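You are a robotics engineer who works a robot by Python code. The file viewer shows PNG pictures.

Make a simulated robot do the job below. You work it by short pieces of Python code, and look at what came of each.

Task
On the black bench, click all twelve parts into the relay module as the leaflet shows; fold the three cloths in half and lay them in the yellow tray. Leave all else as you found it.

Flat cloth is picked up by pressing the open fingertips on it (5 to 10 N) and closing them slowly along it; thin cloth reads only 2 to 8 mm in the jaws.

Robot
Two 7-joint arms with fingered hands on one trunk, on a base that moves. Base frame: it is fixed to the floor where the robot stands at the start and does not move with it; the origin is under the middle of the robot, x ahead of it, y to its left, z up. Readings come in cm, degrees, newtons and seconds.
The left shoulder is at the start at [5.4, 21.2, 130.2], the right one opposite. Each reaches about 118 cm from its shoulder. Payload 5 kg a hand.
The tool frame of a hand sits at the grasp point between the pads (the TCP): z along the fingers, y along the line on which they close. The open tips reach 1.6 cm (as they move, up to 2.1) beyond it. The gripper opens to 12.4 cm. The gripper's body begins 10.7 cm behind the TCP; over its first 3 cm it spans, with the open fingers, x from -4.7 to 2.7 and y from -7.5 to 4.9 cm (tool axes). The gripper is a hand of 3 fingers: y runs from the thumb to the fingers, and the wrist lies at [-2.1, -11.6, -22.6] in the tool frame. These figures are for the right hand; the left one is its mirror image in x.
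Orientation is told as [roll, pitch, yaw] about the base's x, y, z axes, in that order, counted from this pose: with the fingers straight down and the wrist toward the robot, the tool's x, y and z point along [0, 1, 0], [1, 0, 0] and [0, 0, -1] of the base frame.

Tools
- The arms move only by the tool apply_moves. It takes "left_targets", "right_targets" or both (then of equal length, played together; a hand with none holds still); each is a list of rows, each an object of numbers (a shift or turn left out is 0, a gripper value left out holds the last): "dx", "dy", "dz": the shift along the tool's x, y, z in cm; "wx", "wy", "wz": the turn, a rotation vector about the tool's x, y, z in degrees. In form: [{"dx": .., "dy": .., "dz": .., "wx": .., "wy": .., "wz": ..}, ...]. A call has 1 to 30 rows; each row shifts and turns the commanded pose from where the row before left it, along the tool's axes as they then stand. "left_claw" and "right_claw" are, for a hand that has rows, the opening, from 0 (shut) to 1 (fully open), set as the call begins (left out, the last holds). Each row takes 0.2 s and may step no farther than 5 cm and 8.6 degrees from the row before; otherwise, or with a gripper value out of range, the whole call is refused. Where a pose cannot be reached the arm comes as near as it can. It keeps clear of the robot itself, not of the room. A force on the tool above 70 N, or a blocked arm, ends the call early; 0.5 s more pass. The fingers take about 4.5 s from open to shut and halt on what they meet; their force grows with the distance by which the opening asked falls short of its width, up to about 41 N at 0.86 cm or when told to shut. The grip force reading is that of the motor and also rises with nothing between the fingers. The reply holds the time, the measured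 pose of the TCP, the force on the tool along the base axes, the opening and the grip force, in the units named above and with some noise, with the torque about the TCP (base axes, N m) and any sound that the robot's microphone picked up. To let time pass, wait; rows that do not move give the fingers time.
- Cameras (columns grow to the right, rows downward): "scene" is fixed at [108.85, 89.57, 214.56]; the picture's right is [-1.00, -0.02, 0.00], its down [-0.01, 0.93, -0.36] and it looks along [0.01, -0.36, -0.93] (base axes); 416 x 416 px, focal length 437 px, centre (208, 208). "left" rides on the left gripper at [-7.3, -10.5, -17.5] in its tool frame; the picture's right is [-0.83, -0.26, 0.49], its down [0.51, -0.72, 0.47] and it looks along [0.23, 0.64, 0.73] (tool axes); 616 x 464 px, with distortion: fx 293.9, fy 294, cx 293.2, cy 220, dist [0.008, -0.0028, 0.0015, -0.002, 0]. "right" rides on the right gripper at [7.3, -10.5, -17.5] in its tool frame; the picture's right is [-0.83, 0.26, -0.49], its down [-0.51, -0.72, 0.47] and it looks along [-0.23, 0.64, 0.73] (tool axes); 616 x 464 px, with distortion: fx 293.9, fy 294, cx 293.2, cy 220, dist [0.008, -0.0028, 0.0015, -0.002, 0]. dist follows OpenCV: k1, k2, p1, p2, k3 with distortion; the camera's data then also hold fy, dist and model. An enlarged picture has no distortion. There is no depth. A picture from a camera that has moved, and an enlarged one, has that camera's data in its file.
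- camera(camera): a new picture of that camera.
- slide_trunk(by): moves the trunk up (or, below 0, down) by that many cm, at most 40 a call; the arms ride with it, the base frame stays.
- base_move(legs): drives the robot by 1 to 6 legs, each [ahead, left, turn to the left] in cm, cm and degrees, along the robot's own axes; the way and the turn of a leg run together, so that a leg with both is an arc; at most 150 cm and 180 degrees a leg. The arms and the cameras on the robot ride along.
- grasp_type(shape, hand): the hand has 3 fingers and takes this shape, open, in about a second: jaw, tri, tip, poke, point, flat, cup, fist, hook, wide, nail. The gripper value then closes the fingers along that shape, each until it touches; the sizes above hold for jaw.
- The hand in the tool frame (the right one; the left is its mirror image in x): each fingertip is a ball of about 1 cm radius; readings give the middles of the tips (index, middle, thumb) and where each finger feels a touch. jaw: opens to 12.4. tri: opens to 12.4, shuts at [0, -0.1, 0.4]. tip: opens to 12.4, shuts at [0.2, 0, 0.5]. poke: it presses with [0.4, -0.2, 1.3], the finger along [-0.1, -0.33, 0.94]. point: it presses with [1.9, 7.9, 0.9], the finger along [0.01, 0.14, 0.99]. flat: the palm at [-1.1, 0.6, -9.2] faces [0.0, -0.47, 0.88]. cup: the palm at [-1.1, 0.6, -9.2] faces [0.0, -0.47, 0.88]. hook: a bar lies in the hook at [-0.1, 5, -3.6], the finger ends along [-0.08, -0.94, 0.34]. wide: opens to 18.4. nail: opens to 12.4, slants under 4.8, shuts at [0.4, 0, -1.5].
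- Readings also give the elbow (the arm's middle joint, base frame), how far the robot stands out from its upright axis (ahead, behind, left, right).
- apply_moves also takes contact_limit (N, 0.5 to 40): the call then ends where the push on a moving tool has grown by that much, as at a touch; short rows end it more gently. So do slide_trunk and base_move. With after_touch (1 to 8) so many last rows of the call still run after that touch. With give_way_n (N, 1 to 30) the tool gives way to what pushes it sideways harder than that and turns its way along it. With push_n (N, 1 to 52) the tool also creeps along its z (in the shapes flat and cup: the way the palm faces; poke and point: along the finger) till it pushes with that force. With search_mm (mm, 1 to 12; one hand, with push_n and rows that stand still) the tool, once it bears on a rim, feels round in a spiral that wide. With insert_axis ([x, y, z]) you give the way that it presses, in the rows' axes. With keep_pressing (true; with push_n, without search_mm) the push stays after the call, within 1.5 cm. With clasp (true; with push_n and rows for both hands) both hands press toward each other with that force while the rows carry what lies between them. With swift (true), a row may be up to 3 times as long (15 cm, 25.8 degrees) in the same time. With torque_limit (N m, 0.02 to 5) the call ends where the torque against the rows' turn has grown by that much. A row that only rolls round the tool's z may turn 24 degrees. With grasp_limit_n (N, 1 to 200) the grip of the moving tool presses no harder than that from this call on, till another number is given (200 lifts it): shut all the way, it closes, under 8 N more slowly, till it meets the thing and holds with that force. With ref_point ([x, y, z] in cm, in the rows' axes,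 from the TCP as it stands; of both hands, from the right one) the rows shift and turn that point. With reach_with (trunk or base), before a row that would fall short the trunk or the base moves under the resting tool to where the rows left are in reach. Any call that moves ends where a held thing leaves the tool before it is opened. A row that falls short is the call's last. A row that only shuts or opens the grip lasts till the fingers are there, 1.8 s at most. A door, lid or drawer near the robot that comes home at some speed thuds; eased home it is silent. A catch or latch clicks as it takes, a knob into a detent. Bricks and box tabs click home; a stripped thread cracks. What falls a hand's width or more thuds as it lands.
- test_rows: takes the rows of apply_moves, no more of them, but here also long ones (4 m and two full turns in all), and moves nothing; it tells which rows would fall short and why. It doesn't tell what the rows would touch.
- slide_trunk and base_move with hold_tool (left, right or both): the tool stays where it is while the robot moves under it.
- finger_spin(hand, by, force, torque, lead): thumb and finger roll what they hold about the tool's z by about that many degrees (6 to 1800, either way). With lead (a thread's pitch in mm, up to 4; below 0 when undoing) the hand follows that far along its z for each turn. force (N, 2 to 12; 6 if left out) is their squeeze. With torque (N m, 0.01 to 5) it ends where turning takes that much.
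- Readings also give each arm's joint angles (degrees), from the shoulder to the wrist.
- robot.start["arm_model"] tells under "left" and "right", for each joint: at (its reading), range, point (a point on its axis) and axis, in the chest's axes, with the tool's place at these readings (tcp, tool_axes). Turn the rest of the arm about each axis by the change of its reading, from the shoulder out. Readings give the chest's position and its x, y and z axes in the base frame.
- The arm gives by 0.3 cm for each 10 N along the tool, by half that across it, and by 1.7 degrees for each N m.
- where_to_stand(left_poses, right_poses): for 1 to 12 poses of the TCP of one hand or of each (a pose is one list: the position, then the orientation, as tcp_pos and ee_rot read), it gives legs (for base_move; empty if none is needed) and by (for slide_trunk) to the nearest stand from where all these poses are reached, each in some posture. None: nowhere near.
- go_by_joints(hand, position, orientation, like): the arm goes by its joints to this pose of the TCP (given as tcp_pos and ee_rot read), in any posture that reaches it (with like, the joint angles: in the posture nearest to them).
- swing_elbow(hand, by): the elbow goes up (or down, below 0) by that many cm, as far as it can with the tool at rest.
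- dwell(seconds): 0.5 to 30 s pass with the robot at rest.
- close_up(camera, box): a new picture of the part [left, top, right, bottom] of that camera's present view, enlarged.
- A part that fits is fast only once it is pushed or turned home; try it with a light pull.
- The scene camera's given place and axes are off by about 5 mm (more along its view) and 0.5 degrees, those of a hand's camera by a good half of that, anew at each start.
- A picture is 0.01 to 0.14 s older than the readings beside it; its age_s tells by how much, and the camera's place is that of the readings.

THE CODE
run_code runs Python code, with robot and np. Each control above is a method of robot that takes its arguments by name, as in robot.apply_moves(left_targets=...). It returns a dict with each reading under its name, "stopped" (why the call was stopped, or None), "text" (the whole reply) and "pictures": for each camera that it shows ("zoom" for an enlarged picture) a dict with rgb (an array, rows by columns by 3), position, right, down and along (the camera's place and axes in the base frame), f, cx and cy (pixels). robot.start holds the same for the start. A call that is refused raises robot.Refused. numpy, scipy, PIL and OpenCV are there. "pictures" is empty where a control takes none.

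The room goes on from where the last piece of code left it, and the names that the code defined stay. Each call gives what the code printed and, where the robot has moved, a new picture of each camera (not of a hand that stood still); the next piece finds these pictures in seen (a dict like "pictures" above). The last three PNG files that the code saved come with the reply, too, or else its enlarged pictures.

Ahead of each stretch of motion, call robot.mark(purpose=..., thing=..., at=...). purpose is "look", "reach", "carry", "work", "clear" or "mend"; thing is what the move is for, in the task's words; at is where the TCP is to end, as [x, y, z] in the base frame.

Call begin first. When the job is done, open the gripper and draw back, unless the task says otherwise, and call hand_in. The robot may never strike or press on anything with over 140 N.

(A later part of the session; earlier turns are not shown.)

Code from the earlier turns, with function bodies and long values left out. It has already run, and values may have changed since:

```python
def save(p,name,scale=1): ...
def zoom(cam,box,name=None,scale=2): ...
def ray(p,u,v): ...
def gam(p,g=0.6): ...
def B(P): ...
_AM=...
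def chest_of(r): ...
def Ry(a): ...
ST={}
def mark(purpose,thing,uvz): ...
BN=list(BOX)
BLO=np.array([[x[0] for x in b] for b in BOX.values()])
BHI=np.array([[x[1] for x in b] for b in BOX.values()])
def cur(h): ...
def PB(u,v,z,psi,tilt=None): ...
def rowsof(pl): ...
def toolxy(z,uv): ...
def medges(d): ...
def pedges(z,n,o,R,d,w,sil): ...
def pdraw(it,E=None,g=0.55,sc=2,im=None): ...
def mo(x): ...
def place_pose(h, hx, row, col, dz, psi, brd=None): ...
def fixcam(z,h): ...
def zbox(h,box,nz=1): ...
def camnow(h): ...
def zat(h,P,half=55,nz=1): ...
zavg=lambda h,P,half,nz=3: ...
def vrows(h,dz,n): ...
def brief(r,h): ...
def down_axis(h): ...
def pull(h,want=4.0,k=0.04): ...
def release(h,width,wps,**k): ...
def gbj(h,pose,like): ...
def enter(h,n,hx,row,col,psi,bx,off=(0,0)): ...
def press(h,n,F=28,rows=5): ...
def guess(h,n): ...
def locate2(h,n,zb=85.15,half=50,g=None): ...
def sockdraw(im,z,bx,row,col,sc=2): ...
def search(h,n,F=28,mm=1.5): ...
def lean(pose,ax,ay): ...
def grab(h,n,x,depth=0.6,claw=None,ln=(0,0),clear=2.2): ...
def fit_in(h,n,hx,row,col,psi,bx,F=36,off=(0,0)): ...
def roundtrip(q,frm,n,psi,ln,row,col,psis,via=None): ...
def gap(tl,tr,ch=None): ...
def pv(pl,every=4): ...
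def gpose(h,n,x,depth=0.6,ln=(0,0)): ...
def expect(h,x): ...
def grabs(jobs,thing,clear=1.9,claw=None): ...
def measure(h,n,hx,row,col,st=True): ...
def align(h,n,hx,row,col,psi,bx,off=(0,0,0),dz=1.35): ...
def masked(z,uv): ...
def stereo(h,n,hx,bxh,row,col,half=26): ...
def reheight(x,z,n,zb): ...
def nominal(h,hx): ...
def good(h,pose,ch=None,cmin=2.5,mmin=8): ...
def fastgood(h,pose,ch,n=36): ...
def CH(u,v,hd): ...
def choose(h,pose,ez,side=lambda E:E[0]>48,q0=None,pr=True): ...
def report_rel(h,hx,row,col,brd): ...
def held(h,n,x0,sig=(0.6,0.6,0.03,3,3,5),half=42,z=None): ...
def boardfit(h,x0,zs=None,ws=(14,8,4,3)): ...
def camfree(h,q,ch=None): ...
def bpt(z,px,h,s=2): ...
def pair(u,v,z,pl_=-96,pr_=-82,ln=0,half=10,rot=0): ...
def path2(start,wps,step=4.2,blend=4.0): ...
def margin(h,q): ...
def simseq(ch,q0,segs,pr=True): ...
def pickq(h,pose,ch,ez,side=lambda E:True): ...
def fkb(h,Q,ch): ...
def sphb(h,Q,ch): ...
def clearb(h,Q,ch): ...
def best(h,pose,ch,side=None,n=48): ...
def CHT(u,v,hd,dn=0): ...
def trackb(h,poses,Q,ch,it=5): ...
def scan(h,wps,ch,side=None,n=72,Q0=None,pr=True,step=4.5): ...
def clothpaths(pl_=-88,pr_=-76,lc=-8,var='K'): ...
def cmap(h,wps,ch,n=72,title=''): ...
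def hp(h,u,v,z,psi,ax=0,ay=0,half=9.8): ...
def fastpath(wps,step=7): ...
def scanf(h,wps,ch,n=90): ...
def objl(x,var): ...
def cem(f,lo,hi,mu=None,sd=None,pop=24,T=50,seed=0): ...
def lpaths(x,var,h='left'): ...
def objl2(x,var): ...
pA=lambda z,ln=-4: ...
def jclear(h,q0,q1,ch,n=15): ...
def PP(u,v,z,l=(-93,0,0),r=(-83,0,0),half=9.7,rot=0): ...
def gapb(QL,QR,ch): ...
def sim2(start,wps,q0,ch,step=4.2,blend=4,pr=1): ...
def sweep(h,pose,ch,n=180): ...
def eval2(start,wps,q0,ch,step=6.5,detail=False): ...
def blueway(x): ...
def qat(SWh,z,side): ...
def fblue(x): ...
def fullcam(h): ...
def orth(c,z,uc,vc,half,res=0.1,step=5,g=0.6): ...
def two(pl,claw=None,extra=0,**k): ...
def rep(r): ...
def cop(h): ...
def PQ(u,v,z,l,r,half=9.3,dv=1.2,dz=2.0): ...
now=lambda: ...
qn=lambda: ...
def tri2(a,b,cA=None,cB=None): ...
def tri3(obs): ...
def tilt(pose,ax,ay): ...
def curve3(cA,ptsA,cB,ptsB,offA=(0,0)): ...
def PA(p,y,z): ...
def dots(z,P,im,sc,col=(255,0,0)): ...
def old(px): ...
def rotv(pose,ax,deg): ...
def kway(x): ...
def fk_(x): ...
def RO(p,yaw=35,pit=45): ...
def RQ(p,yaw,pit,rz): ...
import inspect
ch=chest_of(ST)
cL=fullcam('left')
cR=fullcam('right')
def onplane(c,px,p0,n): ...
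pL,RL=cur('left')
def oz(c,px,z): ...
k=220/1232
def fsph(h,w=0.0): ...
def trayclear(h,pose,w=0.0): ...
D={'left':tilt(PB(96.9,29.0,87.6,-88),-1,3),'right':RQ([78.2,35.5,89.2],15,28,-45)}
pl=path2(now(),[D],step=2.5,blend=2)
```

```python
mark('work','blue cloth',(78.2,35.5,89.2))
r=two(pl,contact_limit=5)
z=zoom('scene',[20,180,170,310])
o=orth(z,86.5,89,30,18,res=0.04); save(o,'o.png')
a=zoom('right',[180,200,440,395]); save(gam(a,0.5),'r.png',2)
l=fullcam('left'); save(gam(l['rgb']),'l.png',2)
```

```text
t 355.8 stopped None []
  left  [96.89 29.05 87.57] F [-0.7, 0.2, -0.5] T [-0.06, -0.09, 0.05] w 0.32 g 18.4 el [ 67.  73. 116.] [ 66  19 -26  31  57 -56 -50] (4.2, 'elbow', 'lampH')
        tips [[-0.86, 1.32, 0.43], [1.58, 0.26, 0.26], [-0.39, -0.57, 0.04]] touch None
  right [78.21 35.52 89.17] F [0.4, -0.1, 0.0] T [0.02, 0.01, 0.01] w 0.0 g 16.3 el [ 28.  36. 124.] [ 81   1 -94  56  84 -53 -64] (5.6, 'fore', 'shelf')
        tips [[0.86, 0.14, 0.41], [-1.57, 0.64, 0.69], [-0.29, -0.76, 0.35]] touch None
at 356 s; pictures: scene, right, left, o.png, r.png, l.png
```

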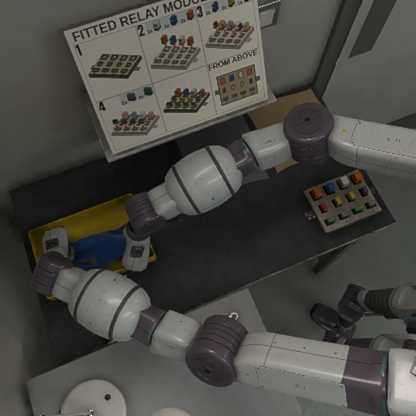

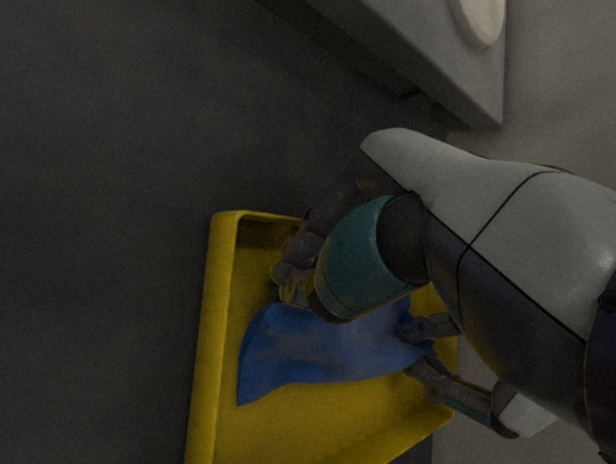

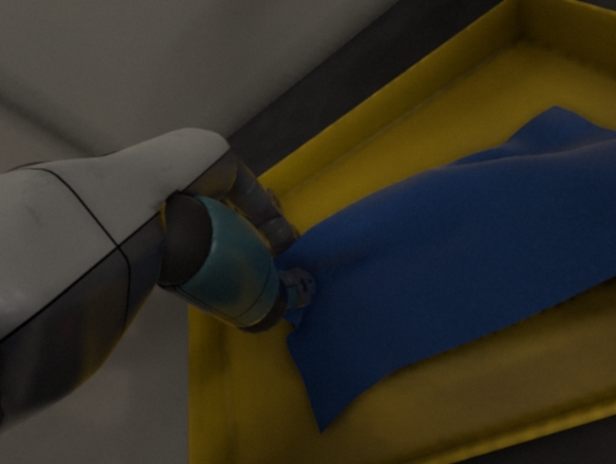

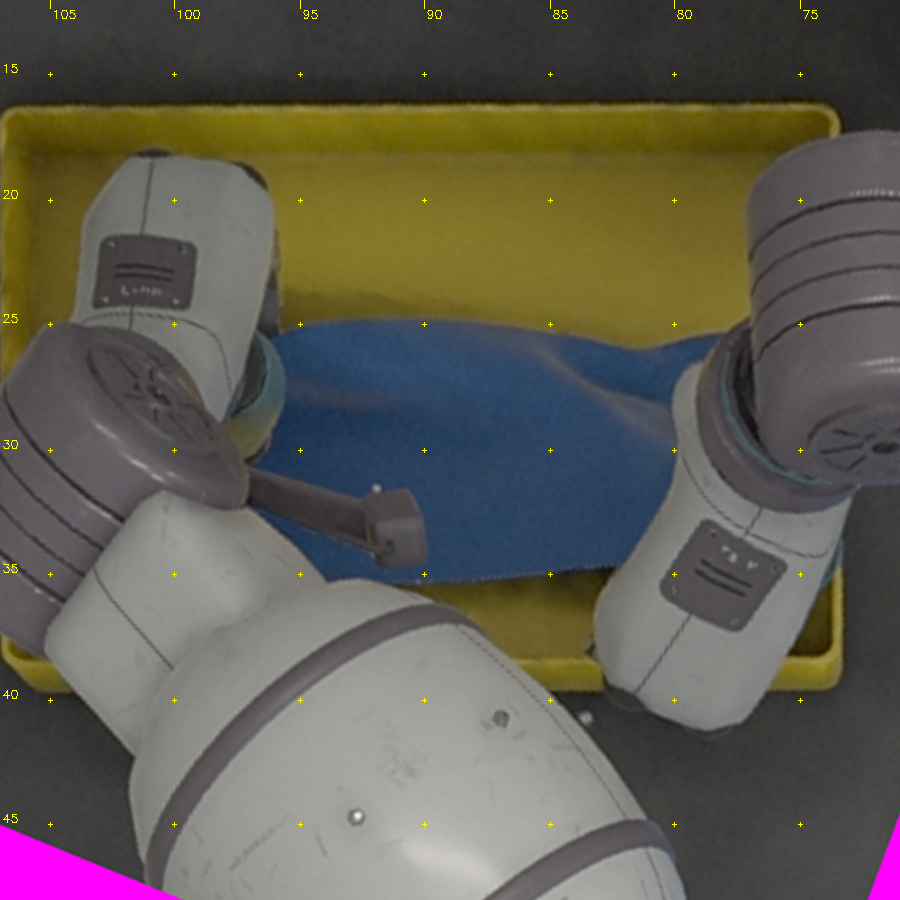

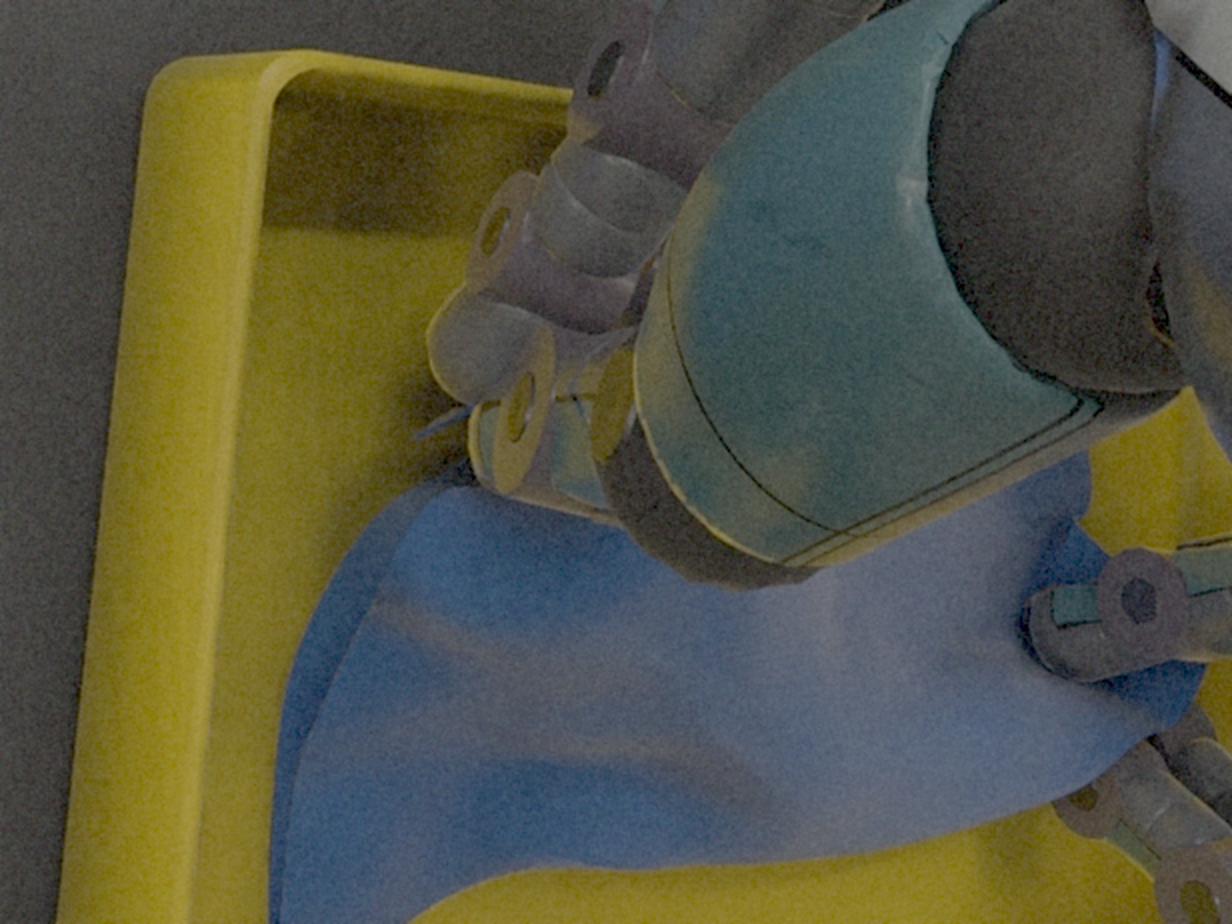

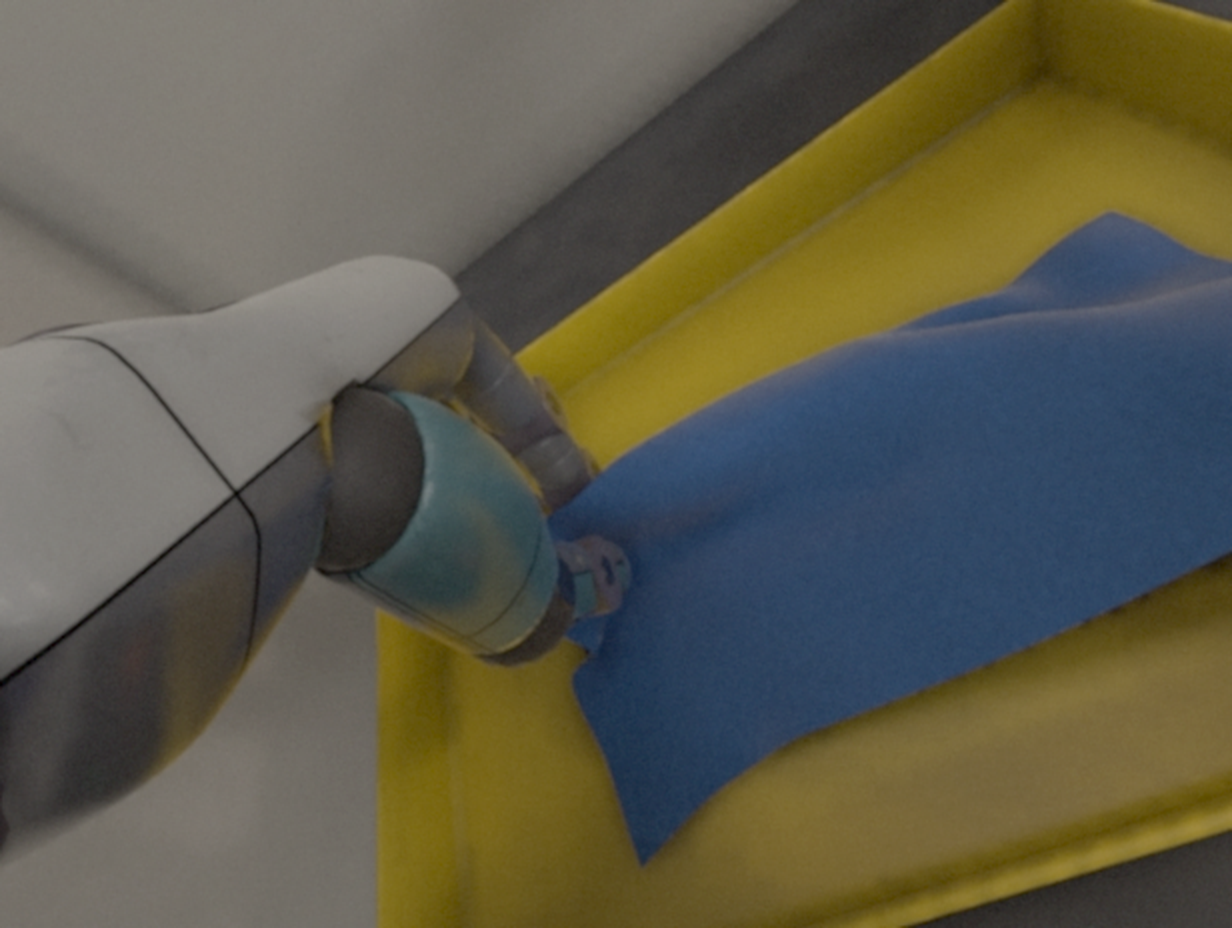

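```python
E1={'left':tilt(PB(96.9,26.8,88.4,-88),-5,3),'right':RQ([78.1,36.3,90.4],15,28,-45)}
E2={'left':tilt(PB(96.7,24.6,90.6,-87),-11,3),'right':RQ([77.8,38.3,92.8],15,28,-45)}
E3={'left':tilt(PB(95.5,24.6,96,-86),-18,3),'right':RQ([75,39.5,98],15,28,-45)}
for e in (E1,E2): print(trayclear('left',e['left'],2),trayclear('right',e['right'],2))
sim2(now(),[E1,E2,E3],qn(),ch,step=2,blend=1.5)
pl=path2(now(),[E1,E2,E3],step=1.8,blend=1.5)
print(len(pl['left']),robot.test_rows(**rowsof(pl))['text'].split('\n')[0])
for h in pl: print([tuple(np.round(B(p[0]),1)) for p in pl[h]])
```

```text
(np.float64(3.59), np.float64(1.36)) (np.float64(0.2), np.float64(2.69))
(np.float64(3.05), np.float64(3.38)) (np.float64(1.64), np.float64(5.09))
  left  clear 6.3 ('palm', 'tray') @0/8 marg 27 j4 @1 q4 29..48 end [ 59  21 -20  48  62 -51 -47] [ 67  76 112]
  right clear 3.5 ('fore', 'shelf') @7/8 marg 24 j2 @0 q4 57..73 end [ 87   7 -94  73  81 -57 -51] [ 25  32 129]
  gap (np.float64(3.2), 'fore', 'palm', 3)
9 every row is in reach
[(np.float64(96.9), np.float64(28.6), np.float64(87.8)), (np.float64(96.9), np.float64(27.6), np.float64(88.1)), (np.float64(96.8), np.float64(26.3), np.float64(89.0)), (np.float64(96.8), np.float64(25.3), np.float64(90.0)), (np.float64(96.5), np.float64(24.7), np.float64(91.4)), (np.float64(96.2), np.float64(24.6), np.float64(92.9)), (np.float64(95.8), np.float64(24.6), np.float64(94.5)), (np.float64(95.6), np.float64(24.6), np.float64(95.5)), (np.float64(95.5), np.float64(24.6), np.float64(96.0))]
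[(np.float64(78.2), np.float64(35.8), np.float64(89.6)), (np.float64(78.1), np.float64(36.4), np.float64(90.4)), (np.float64(78.0), np.float64(37.3), np.float64(91.6)), (np.float64(77.7), np.float64(38.1), np.float64(92.8)), (np.float64(77.1), np.float64(38.6), np.float64(94.1)), (np.float64(76.4), np.float64(38.9), np.float64(95.4)), (np.float64(75.7), np.float64(39.2), np.float64(96.7)), (np.float64(75.2), np.float64(39.4), np.float64(97.6)), (np.float64(75.0), np.float64(39.5), np.float64(98.0))]
at 356 s; pictures: scene
```

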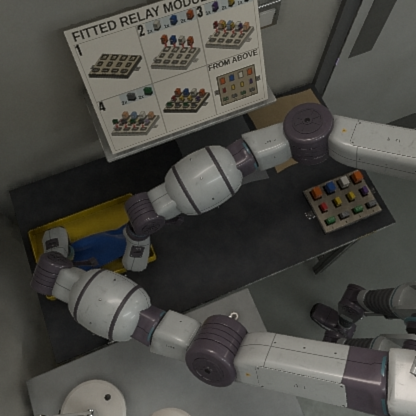

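```python
E2={'left':tilt(PB(96.7,24.6,90.6,-87),-11,3),'right':RQ([77.2,38.0,92.8],15,28,-45)}
E3={'left':tilt(PB(95.5,24.6,96,-86),-18,3),'right':RQ([71.5,41,96],15,30,-45)}
sim2(now(),[E1,E2,E3],qn(),ch,step=2,blend=1.5)
pl=path2(now(),[E1,E2,E3],step=1.8,blend=1.5)
rows=rowsof(pl)
for h in ('left','right'): rows[h+'_targets']=[{},{}]+rows[h+'_targets']; rows[h+'_claw']=2.2/12.4
mark('clear','blue cloth',(95.5,24.6,96))
r=robot.apply_moves(**rows); rep(r)
z=zoom('scene',[20,180,170,310])
o=orth(z,86.0,89,30,18,res=0.04); save(o,'o.png')
l=fullcam('right'); save(gam(l['rgb'],0.5),'r.png',2)
l=fullcam('left'); save(gam(l['rgb']),'l.png',2)
```

```text
left  clear 6.3 ('palm', 'tray') @0/8 marg 27 j4 @1 q4 29..48 end [ 59  21 -20  48  62 -51 -47] [ 67  76 112]
  right clear 2.7 ('fore', 'shelf') @7/8 marg 24 j2 @0 q4 57..82 end [ 86  10 -96  82  76 -55 -44] [ 22  30 128]
  gap (np.float64(3.9), 'fore', 'palm', 3)
t 359.2 stopped None []
  left  [95.51 24.63 95.98] F [-0.5, 0.4, -0.8] T [-0.14, -0.12, 0.06] w 2.22 g 0.0 el [ 67.  76. 112.] [ 59  21 -19  48  62 -51 -46] (4.8, 'elbow', 'lampH')
        tips [[-0.8, 2.02, 0.52], [1.64, 2.12, 0.41], [-0.03, -2.25, 0.21]] touch None
  right [71.48 41.   95.95] F [0.2, -0.2, -0.4] T [0.05, 0.01, 0.01] w 2.3 g 0.1 el [ 22.  30. 129.] [ 87  10 -97  82  76 -55 -44] (2.6, 'fore', 'shelf')
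        tips [[0.88, 2.16, 0.52], [-1.62, 2.14, 0.46], [0.04, -2.24, 0.29]] touch None
at 359 s; pictures: scene, right, left, o.png, r.png, l.png
```

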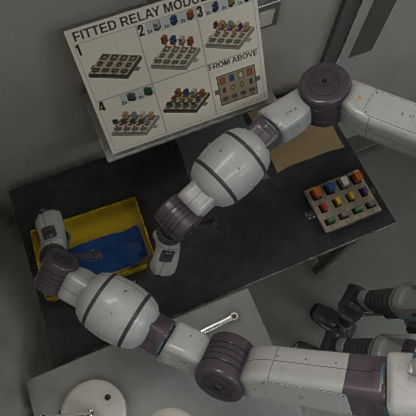

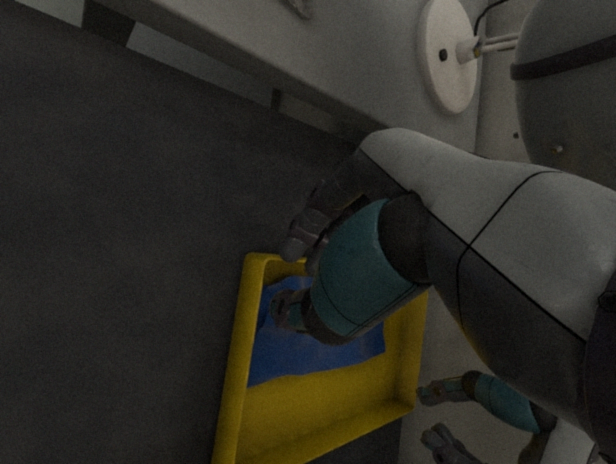

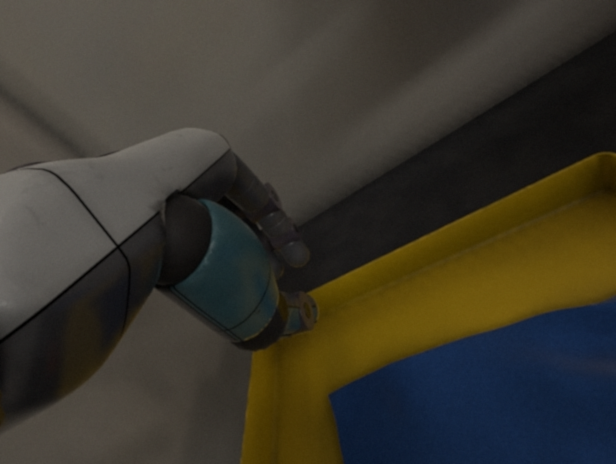

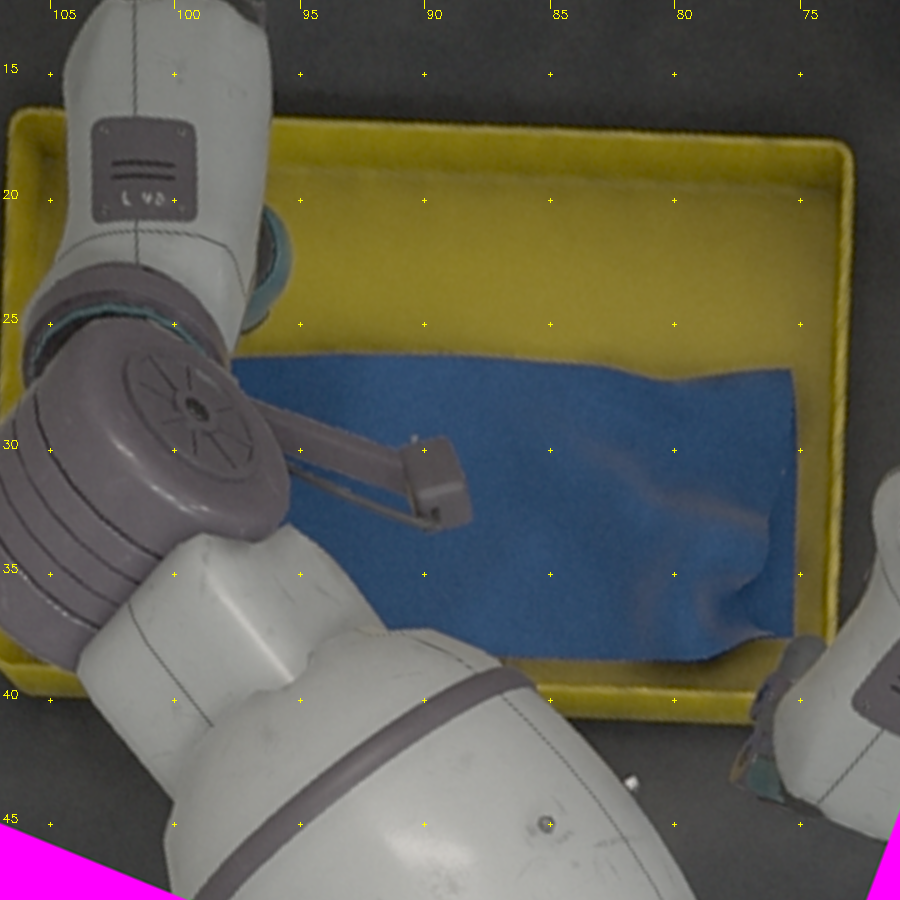

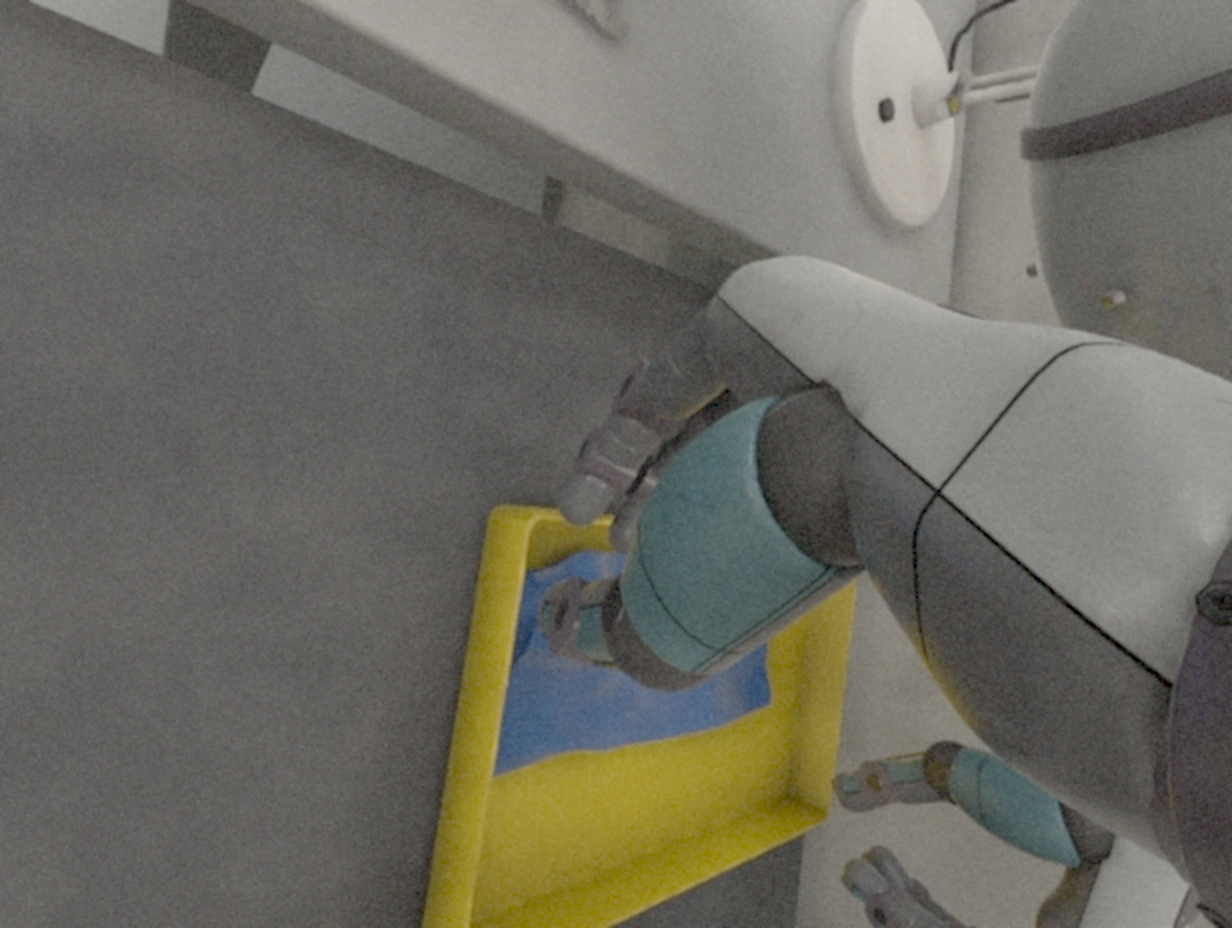

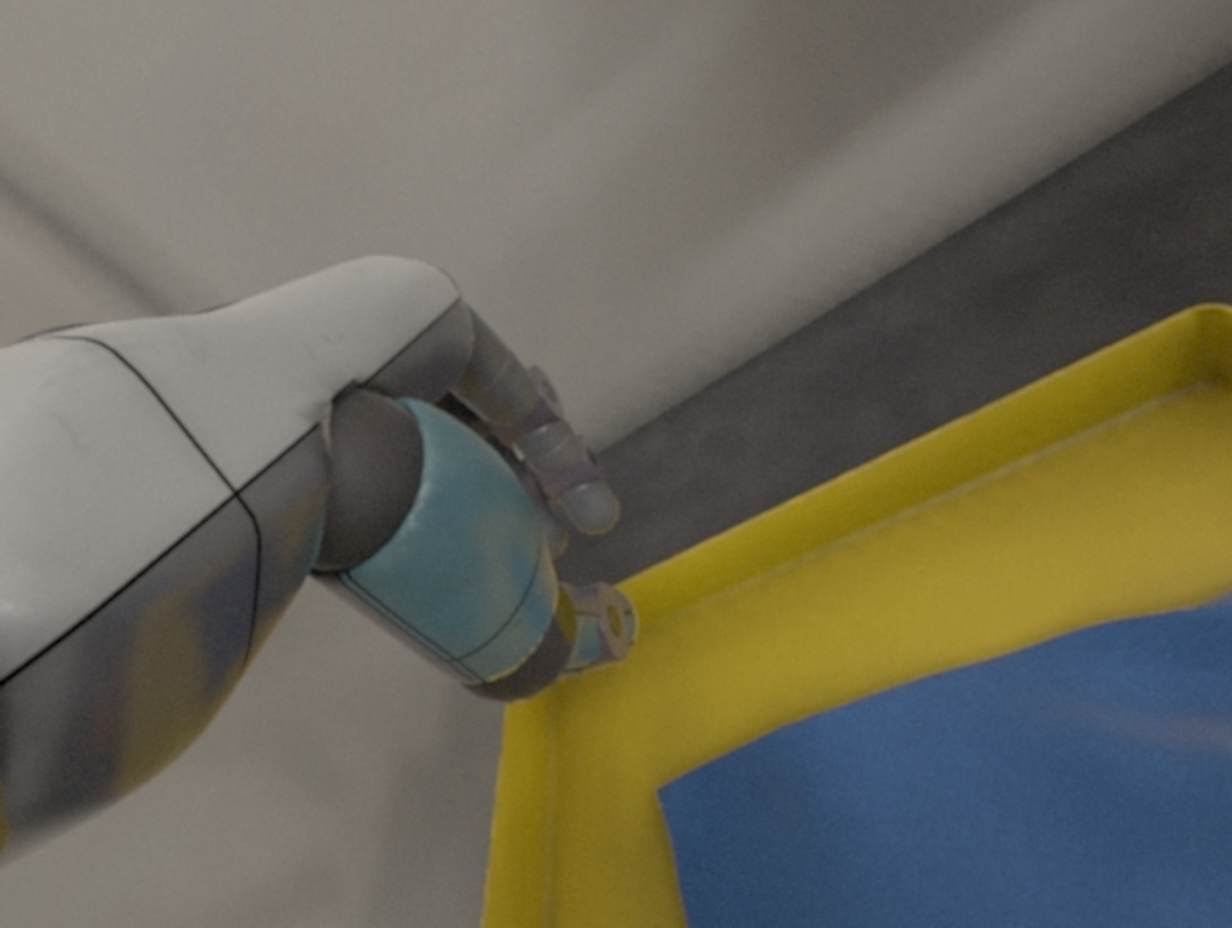

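```python
z=zoom('scene',[105,215,165,275]); save(gam(z,0.5),'z.png',2)
z=zoom('scene',[160,70,360,240]); o=orth(z,85.2,29,19,30,res=0.06); save(o,'o.png')
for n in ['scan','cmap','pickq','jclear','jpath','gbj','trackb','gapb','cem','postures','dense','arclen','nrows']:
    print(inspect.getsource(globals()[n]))
print(list(zip(BN,BLO.tolist(),BHI.tolist())))
print(_AM['right']['rg'],_AM['left']['rg'])
```

```text
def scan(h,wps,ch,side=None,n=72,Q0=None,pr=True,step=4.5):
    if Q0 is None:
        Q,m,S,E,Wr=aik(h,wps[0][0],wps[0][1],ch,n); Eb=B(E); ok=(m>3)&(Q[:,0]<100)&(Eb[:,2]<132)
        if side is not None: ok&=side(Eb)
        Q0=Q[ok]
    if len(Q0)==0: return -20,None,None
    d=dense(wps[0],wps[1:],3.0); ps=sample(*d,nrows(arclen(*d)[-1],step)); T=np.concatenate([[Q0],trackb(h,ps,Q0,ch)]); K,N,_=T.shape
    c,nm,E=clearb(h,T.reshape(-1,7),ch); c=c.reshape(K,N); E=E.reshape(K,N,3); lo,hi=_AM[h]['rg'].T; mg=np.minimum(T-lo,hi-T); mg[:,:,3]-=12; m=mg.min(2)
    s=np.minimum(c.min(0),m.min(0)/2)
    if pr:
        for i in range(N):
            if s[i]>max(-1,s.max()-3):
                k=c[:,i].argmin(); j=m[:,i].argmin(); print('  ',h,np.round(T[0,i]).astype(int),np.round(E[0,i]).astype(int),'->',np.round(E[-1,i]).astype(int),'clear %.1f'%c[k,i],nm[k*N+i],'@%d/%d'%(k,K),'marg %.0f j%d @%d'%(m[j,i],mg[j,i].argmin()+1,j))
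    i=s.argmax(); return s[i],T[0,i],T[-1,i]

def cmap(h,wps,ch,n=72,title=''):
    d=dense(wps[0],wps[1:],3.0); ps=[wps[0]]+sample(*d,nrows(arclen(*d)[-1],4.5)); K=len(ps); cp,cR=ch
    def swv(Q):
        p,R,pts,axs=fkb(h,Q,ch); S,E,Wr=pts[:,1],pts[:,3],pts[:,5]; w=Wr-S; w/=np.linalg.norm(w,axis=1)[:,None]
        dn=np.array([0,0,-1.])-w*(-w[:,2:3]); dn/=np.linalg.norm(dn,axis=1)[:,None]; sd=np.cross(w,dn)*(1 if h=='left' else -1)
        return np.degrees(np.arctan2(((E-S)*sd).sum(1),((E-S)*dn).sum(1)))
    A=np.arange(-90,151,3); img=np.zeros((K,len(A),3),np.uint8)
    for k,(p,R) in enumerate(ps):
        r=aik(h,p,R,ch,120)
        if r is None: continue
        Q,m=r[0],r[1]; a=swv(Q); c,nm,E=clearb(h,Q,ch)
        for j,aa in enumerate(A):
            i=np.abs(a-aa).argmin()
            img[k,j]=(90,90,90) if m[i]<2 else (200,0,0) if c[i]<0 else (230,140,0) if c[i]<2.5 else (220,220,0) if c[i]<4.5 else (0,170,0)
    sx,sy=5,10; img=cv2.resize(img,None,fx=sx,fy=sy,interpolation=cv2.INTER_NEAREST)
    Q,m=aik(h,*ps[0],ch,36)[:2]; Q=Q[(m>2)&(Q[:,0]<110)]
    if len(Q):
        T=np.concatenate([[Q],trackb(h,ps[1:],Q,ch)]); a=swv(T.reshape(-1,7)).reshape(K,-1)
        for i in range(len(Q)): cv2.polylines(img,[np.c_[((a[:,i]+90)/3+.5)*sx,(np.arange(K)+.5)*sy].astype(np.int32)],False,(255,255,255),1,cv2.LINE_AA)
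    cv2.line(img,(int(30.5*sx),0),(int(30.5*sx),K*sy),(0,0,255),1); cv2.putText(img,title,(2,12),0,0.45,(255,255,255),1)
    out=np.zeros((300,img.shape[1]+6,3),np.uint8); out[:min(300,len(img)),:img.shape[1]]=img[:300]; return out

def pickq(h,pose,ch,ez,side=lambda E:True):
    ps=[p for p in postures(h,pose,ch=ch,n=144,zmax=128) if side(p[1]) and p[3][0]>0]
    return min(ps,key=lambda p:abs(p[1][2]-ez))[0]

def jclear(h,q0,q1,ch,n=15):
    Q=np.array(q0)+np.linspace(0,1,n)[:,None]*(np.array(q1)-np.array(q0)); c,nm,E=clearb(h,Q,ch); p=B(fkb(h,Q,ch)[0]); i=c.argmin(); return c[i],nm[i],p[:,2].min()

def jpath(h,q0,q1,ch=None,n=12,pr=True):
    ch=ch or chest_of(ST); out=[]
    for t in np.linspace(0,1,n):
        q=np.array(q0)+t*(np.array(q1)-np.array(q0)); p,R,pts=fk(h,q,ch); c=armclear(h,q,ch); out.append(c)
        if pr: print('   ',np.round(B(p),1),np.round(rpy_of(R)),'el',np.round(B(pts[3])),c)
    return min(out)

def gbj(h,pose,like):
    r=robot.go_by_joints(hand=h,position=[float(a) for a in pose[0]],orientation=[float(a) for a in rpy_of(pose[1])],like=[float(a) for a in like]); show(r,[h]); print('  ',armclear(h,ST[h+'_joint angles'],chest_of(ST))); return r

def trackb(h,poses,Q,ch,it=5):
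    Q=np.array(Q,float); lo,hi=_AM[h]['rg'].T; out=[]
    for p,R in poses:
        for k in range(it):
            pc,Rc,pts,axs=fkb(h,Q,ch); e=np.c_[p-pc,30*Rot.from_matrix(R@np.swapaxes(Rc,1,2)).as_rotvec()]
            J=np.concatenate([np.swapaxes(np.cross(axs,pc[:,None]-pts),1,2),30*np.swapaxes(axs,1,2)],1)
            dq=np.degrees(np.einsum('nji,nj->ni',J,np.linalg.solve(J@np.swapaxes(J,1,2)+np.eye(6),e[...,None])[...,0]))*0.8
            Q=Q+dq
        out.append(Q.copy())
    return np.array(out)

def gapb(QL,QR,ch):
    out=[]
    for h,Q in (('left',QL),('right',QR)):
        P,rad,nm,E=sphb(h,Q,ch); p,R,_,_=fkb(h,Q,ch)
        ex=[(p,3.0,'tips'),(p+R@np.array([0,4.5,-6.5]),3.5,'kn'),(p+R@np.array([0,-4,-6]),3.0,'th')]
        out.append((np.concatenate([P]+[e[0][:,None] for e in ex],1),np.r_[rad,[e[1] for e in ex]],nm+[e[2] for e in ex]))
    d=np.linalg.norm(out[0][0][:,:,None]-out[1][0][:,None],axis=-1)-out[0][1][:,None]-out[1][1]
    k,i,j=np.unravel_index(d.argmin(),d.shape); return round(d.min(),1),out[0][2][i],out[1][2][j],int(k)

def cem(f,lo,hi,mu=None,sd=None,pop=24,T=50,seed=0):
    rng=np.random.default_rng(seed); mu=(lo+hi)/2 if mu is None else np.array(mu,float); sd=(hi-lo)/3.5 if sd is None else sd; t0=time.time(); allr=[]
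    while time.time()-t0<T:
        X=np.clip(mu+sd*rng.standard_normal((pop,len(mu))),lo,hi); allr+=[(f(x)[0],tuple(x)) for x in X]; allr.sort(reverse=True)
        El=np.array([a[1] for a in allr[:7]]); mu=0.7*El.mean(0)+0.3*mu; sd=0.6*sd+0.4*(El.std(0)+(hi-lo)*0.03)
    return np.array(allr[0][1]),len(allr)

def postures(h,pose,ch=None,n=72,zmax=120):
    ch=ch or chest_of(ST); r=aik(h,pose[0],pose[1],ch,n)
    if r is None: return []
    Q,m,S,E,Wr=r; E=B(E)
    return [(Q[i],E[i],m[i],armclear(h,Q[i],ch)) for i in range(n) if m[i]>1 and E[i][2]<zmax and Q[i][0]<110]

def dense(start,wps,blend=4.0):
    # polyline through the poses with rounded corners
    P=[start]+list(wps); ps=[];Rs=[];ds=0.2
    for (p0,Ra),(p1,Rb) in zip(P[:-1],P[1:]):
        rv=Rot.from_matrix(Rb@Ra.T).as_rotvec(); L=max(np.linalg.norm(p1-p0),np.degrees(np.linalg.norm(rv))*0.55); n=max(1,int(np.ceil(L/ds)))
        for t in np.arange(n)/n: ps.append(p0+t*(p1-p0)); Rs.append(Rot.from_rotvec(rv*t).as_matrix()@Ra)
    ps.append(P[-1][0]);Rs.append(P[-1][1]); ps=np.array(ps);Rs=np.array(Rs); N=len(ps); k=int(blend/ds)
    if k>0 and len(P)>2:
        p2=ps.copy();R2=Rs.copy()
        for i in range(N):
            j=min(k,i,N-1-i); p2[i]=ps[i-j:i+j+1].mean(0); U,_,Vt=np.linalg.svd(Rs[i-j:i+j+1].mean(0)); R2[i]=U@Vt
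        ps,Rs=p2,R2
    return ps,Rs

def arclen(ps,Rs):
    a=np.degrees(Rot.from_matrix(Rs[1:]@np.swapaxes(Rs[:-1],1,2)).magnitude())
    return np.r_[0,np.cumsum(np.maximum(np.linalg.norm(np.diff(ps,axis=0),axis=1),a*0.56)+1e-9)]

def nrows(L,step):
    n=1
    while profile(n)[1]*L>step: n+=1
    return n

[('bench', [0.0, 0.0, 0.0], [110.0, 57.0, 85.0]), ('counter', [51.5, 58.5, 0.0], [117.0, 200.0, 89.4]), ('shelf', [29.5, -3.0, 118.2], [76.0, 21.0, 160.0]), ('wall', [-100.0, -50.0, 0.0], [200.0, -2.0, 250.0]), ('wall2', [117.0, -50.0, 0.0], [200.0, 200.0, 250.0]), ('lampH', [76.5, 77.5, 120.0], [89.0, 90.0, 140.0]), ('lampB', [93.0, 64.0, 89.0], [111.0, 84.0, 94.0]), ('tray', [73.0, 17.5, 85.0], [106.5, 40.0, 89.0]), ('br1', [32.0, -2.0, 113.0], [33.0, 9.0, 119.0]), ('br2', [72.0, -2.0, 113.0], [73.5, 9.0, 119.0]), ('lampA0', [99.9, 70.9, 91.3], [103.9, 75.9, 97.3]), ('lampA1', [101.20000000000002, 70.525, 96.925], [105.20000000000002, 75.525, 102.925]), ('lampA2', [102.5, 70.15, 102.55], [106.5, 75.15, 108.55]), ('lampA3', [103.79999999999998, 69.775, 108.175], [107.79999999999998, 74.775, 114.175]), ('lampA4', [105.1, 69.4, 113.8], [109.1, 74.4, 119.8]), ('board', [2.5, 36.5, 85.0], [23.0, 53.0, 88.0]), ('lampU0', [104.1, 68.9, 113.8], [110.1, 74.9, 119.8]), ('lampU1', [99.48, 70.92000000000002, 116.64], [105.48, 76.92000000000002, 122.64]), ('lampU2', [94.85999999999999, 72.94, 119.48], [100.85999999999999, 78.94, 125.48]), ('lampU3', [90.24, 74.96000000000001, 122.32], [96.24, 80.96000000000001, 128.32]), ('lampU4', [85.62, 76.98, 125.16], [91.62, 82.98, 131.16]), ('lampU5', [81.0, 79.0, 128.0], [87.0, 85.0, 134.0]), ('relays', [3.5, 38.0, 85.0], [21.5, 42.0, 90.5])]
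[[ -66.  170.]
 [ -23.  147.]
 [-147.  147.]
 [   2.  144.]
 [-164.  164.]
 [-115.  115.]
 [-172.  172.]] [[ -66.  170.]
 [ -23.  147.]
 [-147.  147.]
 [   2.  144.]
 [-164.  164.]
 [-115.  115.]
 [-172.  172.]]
at 359 s; pictures: z.png, o.png
```

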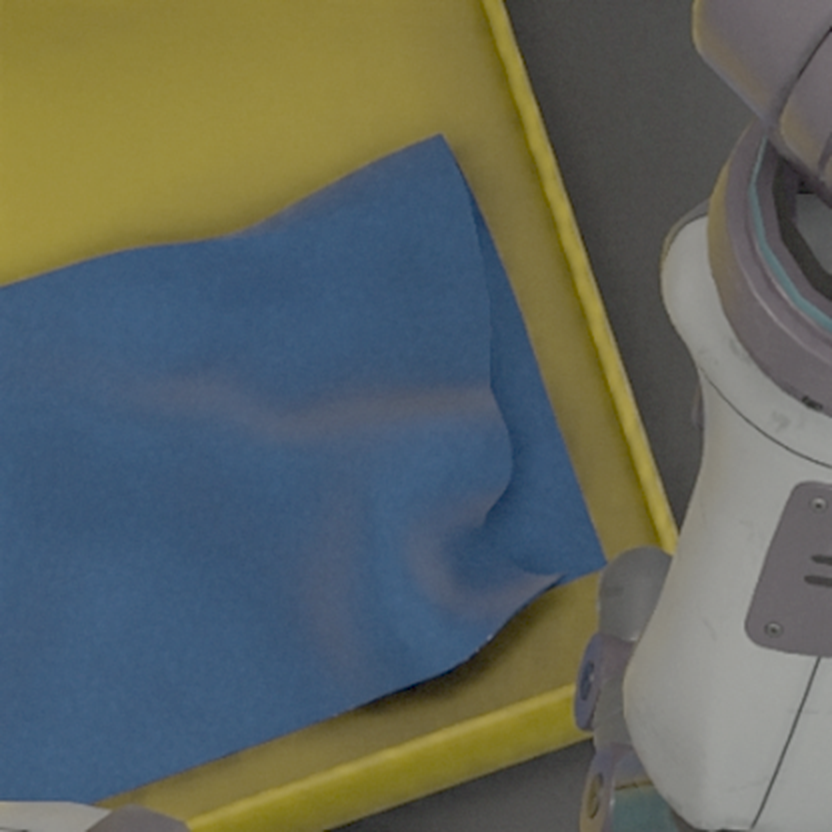

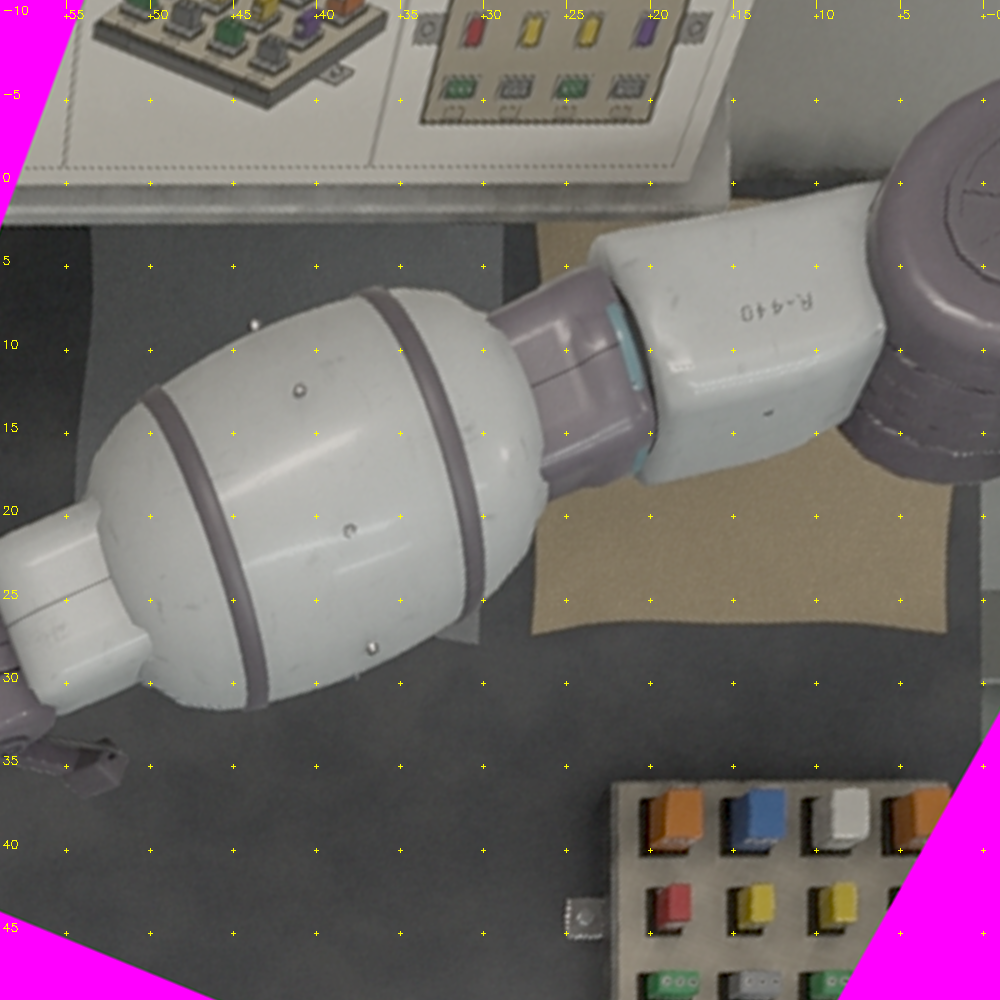

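```python
ch=chest_of(ST)
BLO[BN.index('tray')][1]=18.5; BHI[BN.index('tray')][1]=41.6
# grey pinch points (left frame): mid line from (53.9,15.3) to (29.2,16.4)
gL=(50.85,15.44); gR=(32.25,16.26-0.45)
def GP(z,dv=0,ll=0.5,lr=0.5): return {'left':lean(PB(gL[0],gL[1]+dv,z,-93),ll,0),'right':lean(PB(gR[0],gR[1]+dv,z+0.1,-85),lr,0)}
R1={'left':tilt(PB(84,30,99,-86),-18,2),'right':lean(PB(60,41,97,5),-10,0)}
R2={'left':tilt(PB(66,30,97,-90),-10,0),'right':lean(PB(44,34,96,-55),-5,0)}
R3=GP(92,5,-3,-3); R4=GP(89.5)
q=sim2(now(),[R1,R2,R3,R4],qn(),ch)
q=sim2(R4,[GP(86.5)],q,ch)
qg=q
def TP(u,v,z,ll,lr,half=9.2,pl_=-86,pr_=-80,rl=4,rr=8,rot=0):
    a=np.radians(rot); d=np.array([np.cos(a),np.sin(a)])*half
    return {'left':tilt(PB(u+d[0],v+d[1],z,pl_+rot),ll,rl),'right':tilt(PB(u-d[0],v-d[1]-0.45,z+0.15,pr_+rot),lr,rr)}
L1=TP(41.6,22,93,-8,-8,pl_=-92,pr_=-84,rl=0,rr=0); L2=TP(48,31,99.5,-15,-15,pl_=-90,pr_=-83,rl=0,rr=0)
L3=TP(76,32,99,-23,-23,rl=2,rr=4); L4=TP(88.5,24,98,-28,-28,rot=-2); L5=TP(88.5,22.7,95,-28,-28,rot=-2)
L6=TP(88.5,24.3,93,-27,-27,rot=-2); L7=TP(88.5,28.3,90.8,-24,-24,rot=-2); L8=TP(88.5,32,88.3,-20,-20,rot=-2)
q=sim2(GP(86.5),[L1,L2],q,ch); q=sim2(L2,[L3,L4],q,ch); q=sim2(L4,[L5,L6,L7,L8],q,ch)
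```

```text
left  clear 3.5 ('elbow', 'counter') @18/25 marg 26 j2 @24 q4 51..97 end [ 48   3 -39  75  29 -69  -3] [ 52  70 103]
  right clear 1.6 ('fore', 'shelf') @2/25 marg 20 j4 @17 q4 83..124 end [ 53  51 -65 109  24 -86  88] [-15  29 116]
  gap (np.float64(1.1), 'cam', 'cam', 24)
  left  clear 5.8 ('elbow', 'counter') @0/1 marg 26 j2 @0 q4 73..73 end [ 47   3 -39  73  29 -66  -4] [ 51  70 103]
  right clear 4.3 ('wrist', 'shelf') @0/1 marg 32 j6 @0 q4 107..107 end [ 51  50 -66 107  22 -83  89] [-15  30 115]
  gap (np.float64(1.1), 'cam', 'cam', 0)
  left  clear 1.5 ('elbow', 'counter') @5/8 marg 27 j2 @0 q4 76..109 end [ 34  21 -28 109  35 -68   0] [57 88 99]
  right clear 4.4 ('wrist', 'shelf') @0/8 marg 2 j6 @7 q4 109..127 end [  56   39  -72  127    6 -113   95] [ -6  29 113]
  gap (np.float64(1.1), 'cam', 'cam', 0)
  left  clear 1.8 ('elbow', 'counter') @0/13 marg 35 j4 @0 q4 43..109 end [ 60  21 -17  43  76 -47 -63] [ 67  76 113]
  right clear 8.1 ('palm', 'shelf') @12/13 marg 2 j6 @0 q4 60..126 end [ 69  -3 -77  60  -7 -86 100] [ 28  40 116]
  gap (np.float64(1.3), 'cam', 'cam', 0)
  left  clear 5.8 ('fore', 'lampB') @5/6 marg 36 j4 @1 q4 38..47 end [ 52  25 -18  47  74 -48 -60] [ 67  82 109]
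  right clear 6.0 ('palm', 'tray') @5/6 marg 17 j2 @5 q4 57..59 end [ 63  -6 -78  58  -5 -85 103] [ 29  44 112]
  gap (np.float64(2.4), 'cam', 'cam', 5)
at 359 s; pictures: none, as the robot has not moved
```

```python
def GP(z,dv=0,ll=0.5,lr=0.5): return {'left':lean(PB(gL[0]+0.1,gL[1]+dv,z,-95),ll,0),'right':lean(PB(gR[0]-0.1,gR[1]+dv,z+0.1,-84),lr,0)}
def reachway(x):
    R1={'left':tilt(PB(x[0],x[1],x[2],-86),x[3],2),'right':tilt(PB(x[4],x[5],x[6],x[7]),x[8],x[9])}
    R2={'left':tilt(PB(x[10],x[11],x[12],-90),x[13],0),'right':tilt(PB(x[14],x[15],x[16],x[17]),x[18],x[19])}
    return [R1,R2,GP(91.5,3,-1,-1),GP(89.5)]
lo=np.array([80,24,96,-22, 54,38,92,-15,-25,-20, 60,20,94,-14, 38,24,92,-75,-15,-10.]); hi=np.array([88,32,102,-8, 66,46,98,25,15,30, 70,30,101,0, 50,36,98,-40,10,15.])
st0=now(); q0=qn()
def f(x):
    s,q=eval2(st0,reachway(x),q0,ch); s=s.copy(); s[4]+=2
    return np.minimum(s,5).sum()*0.2+s.min(),s
x,n=cem(f,lo,hi,T=40); print(n,np.round(x,1),np.round(f(x)[1],1))
q=sim2(st0,reachway(x),q0,ch); xr=x
qg=sim2(GP(89.5),[GP(86.5)],q,ch)
```

```text
1560 [ 84.4  28.5  96.8 -15.4  65.3  43.3  93.3  21.9 -25.  -19.4  70.   23.   94.4  -8.   38.6  33.2  93.2 -71.4 -12.7  14.6] [ 3.6 14.5  2.4  7.5  7.1]
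  left  clear 3.6 ('wrist', 'shelf') @26/27 marg 27 j2 @26 q4 50..83 end [ 49   4 -39  75  31 -69  -5] [ 52  70 104]
  right clear 1.7 ('fore', 'shelf') @1/27 marg 15 j4 @20 q4 83..129 end [ 23  24 -18 110   0 -93  50] [-7 47 96]
  gap (np.float64(1.9), 'cam', 'cam', 26)
  left  clear 5.9 ('wrist', 'shelf') @0/1 marg 26 j2 @0 q4 72..72 end [ 47   3 -40  72  31 -66  -6] [ 52  70 103]
  right clear 1.8 ('fore', 'relays') @0/1 marg 25 j6 @0 q4 107..107 end [ 22  24 -18 107  -1 -90  51] [-8 48 96]
  gap (np.float64(1.9), 'cam', 'cam', 0)
at 359 s; pictures: none, as the robot has not moved
```

```python
def carryway(x):
    L1=TP(x[0],x[1],93,x[2],x[3],pl_=-94,pr_=-83,rl=0,rr=0,half=9.35,rot=-1)
    L2=TP(x[4],x[5],x[6],x[7],x[8],pl_=x[9],pr_=x[10],rl=x[11],rr=x[12])
    L3=TP(x[13],x[14],99,x[15],x[16],pl_=-88,pr_=-80,rl=2,rr=5)
    return [L1,L2,L3,L4]
lo=np.array([41.6,17.5,-10,-10, 48,23,97.5,-25,-25,-96,-86,-5,-3, 70,24,-28,-28.]); hi=np.array([44,23,0,0, 58,32,101,-3,-3,-86,-74,4,10, 78,33,-18,-18.])
def f(x):
    s,q=eval2(GP(86.5),carryway(x),qg,ch); s=s.copy(); s[4]+=0.5
    return np.minimum(s,5).sum()*0.2+s.min(),s
x,n=cem(f,lo,hi,T=45); print(n,np.round(x,1),np.round(f(x)[1],1)); xc=x
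q=sim2(GP(86.5),carryway(x),qg,ch); q=sim2(L4,[L5,L6,L7,L8],q,ch)
```

```text
1632 [ 42.2  17.5  -5.   -4.2  58.   24.8  99.5 -13.3  -4.9 -90.7 -80.4   1.4  -1.7  76.6  29.2 -22.4 -20.5] [ 5.1 11.9  1.4  5.1  5.2]
  left  clear 5.1 ('palm', 'shelf') @5/16 marg 27 j2 @0 q4 43..91 end [ 60  20 -15  43  75 -48 -63] [ 67  76 113]
  right clear 1.1 ('elbow', 'board') @4/16 marg 10 j6 @6 q4 61..114 end [ 53 -11 -46  61 -36 -79  82] [ 29  50 107]
  gap (np.float64(1.6), 'cam', 'cam', 5)
  left  clear 5.7 ('fore', 'lampB') @5/6 marg 36 j4 @1 q4 38..47 end [ 52  24 -16  47  73 -49 -61] [ 66  81 109]
  right clear 6.0 ('palm', 'tray') @5/6 marg 9 j2 @5 q4 57..59 end [ 47 -14 -47  58 -35 -78  85] [ 28  54 104]
  gap (np.float64(2.4), 'cam', 'cam', 5)
at 359 s; pictures: none, as the robot has not moved
```

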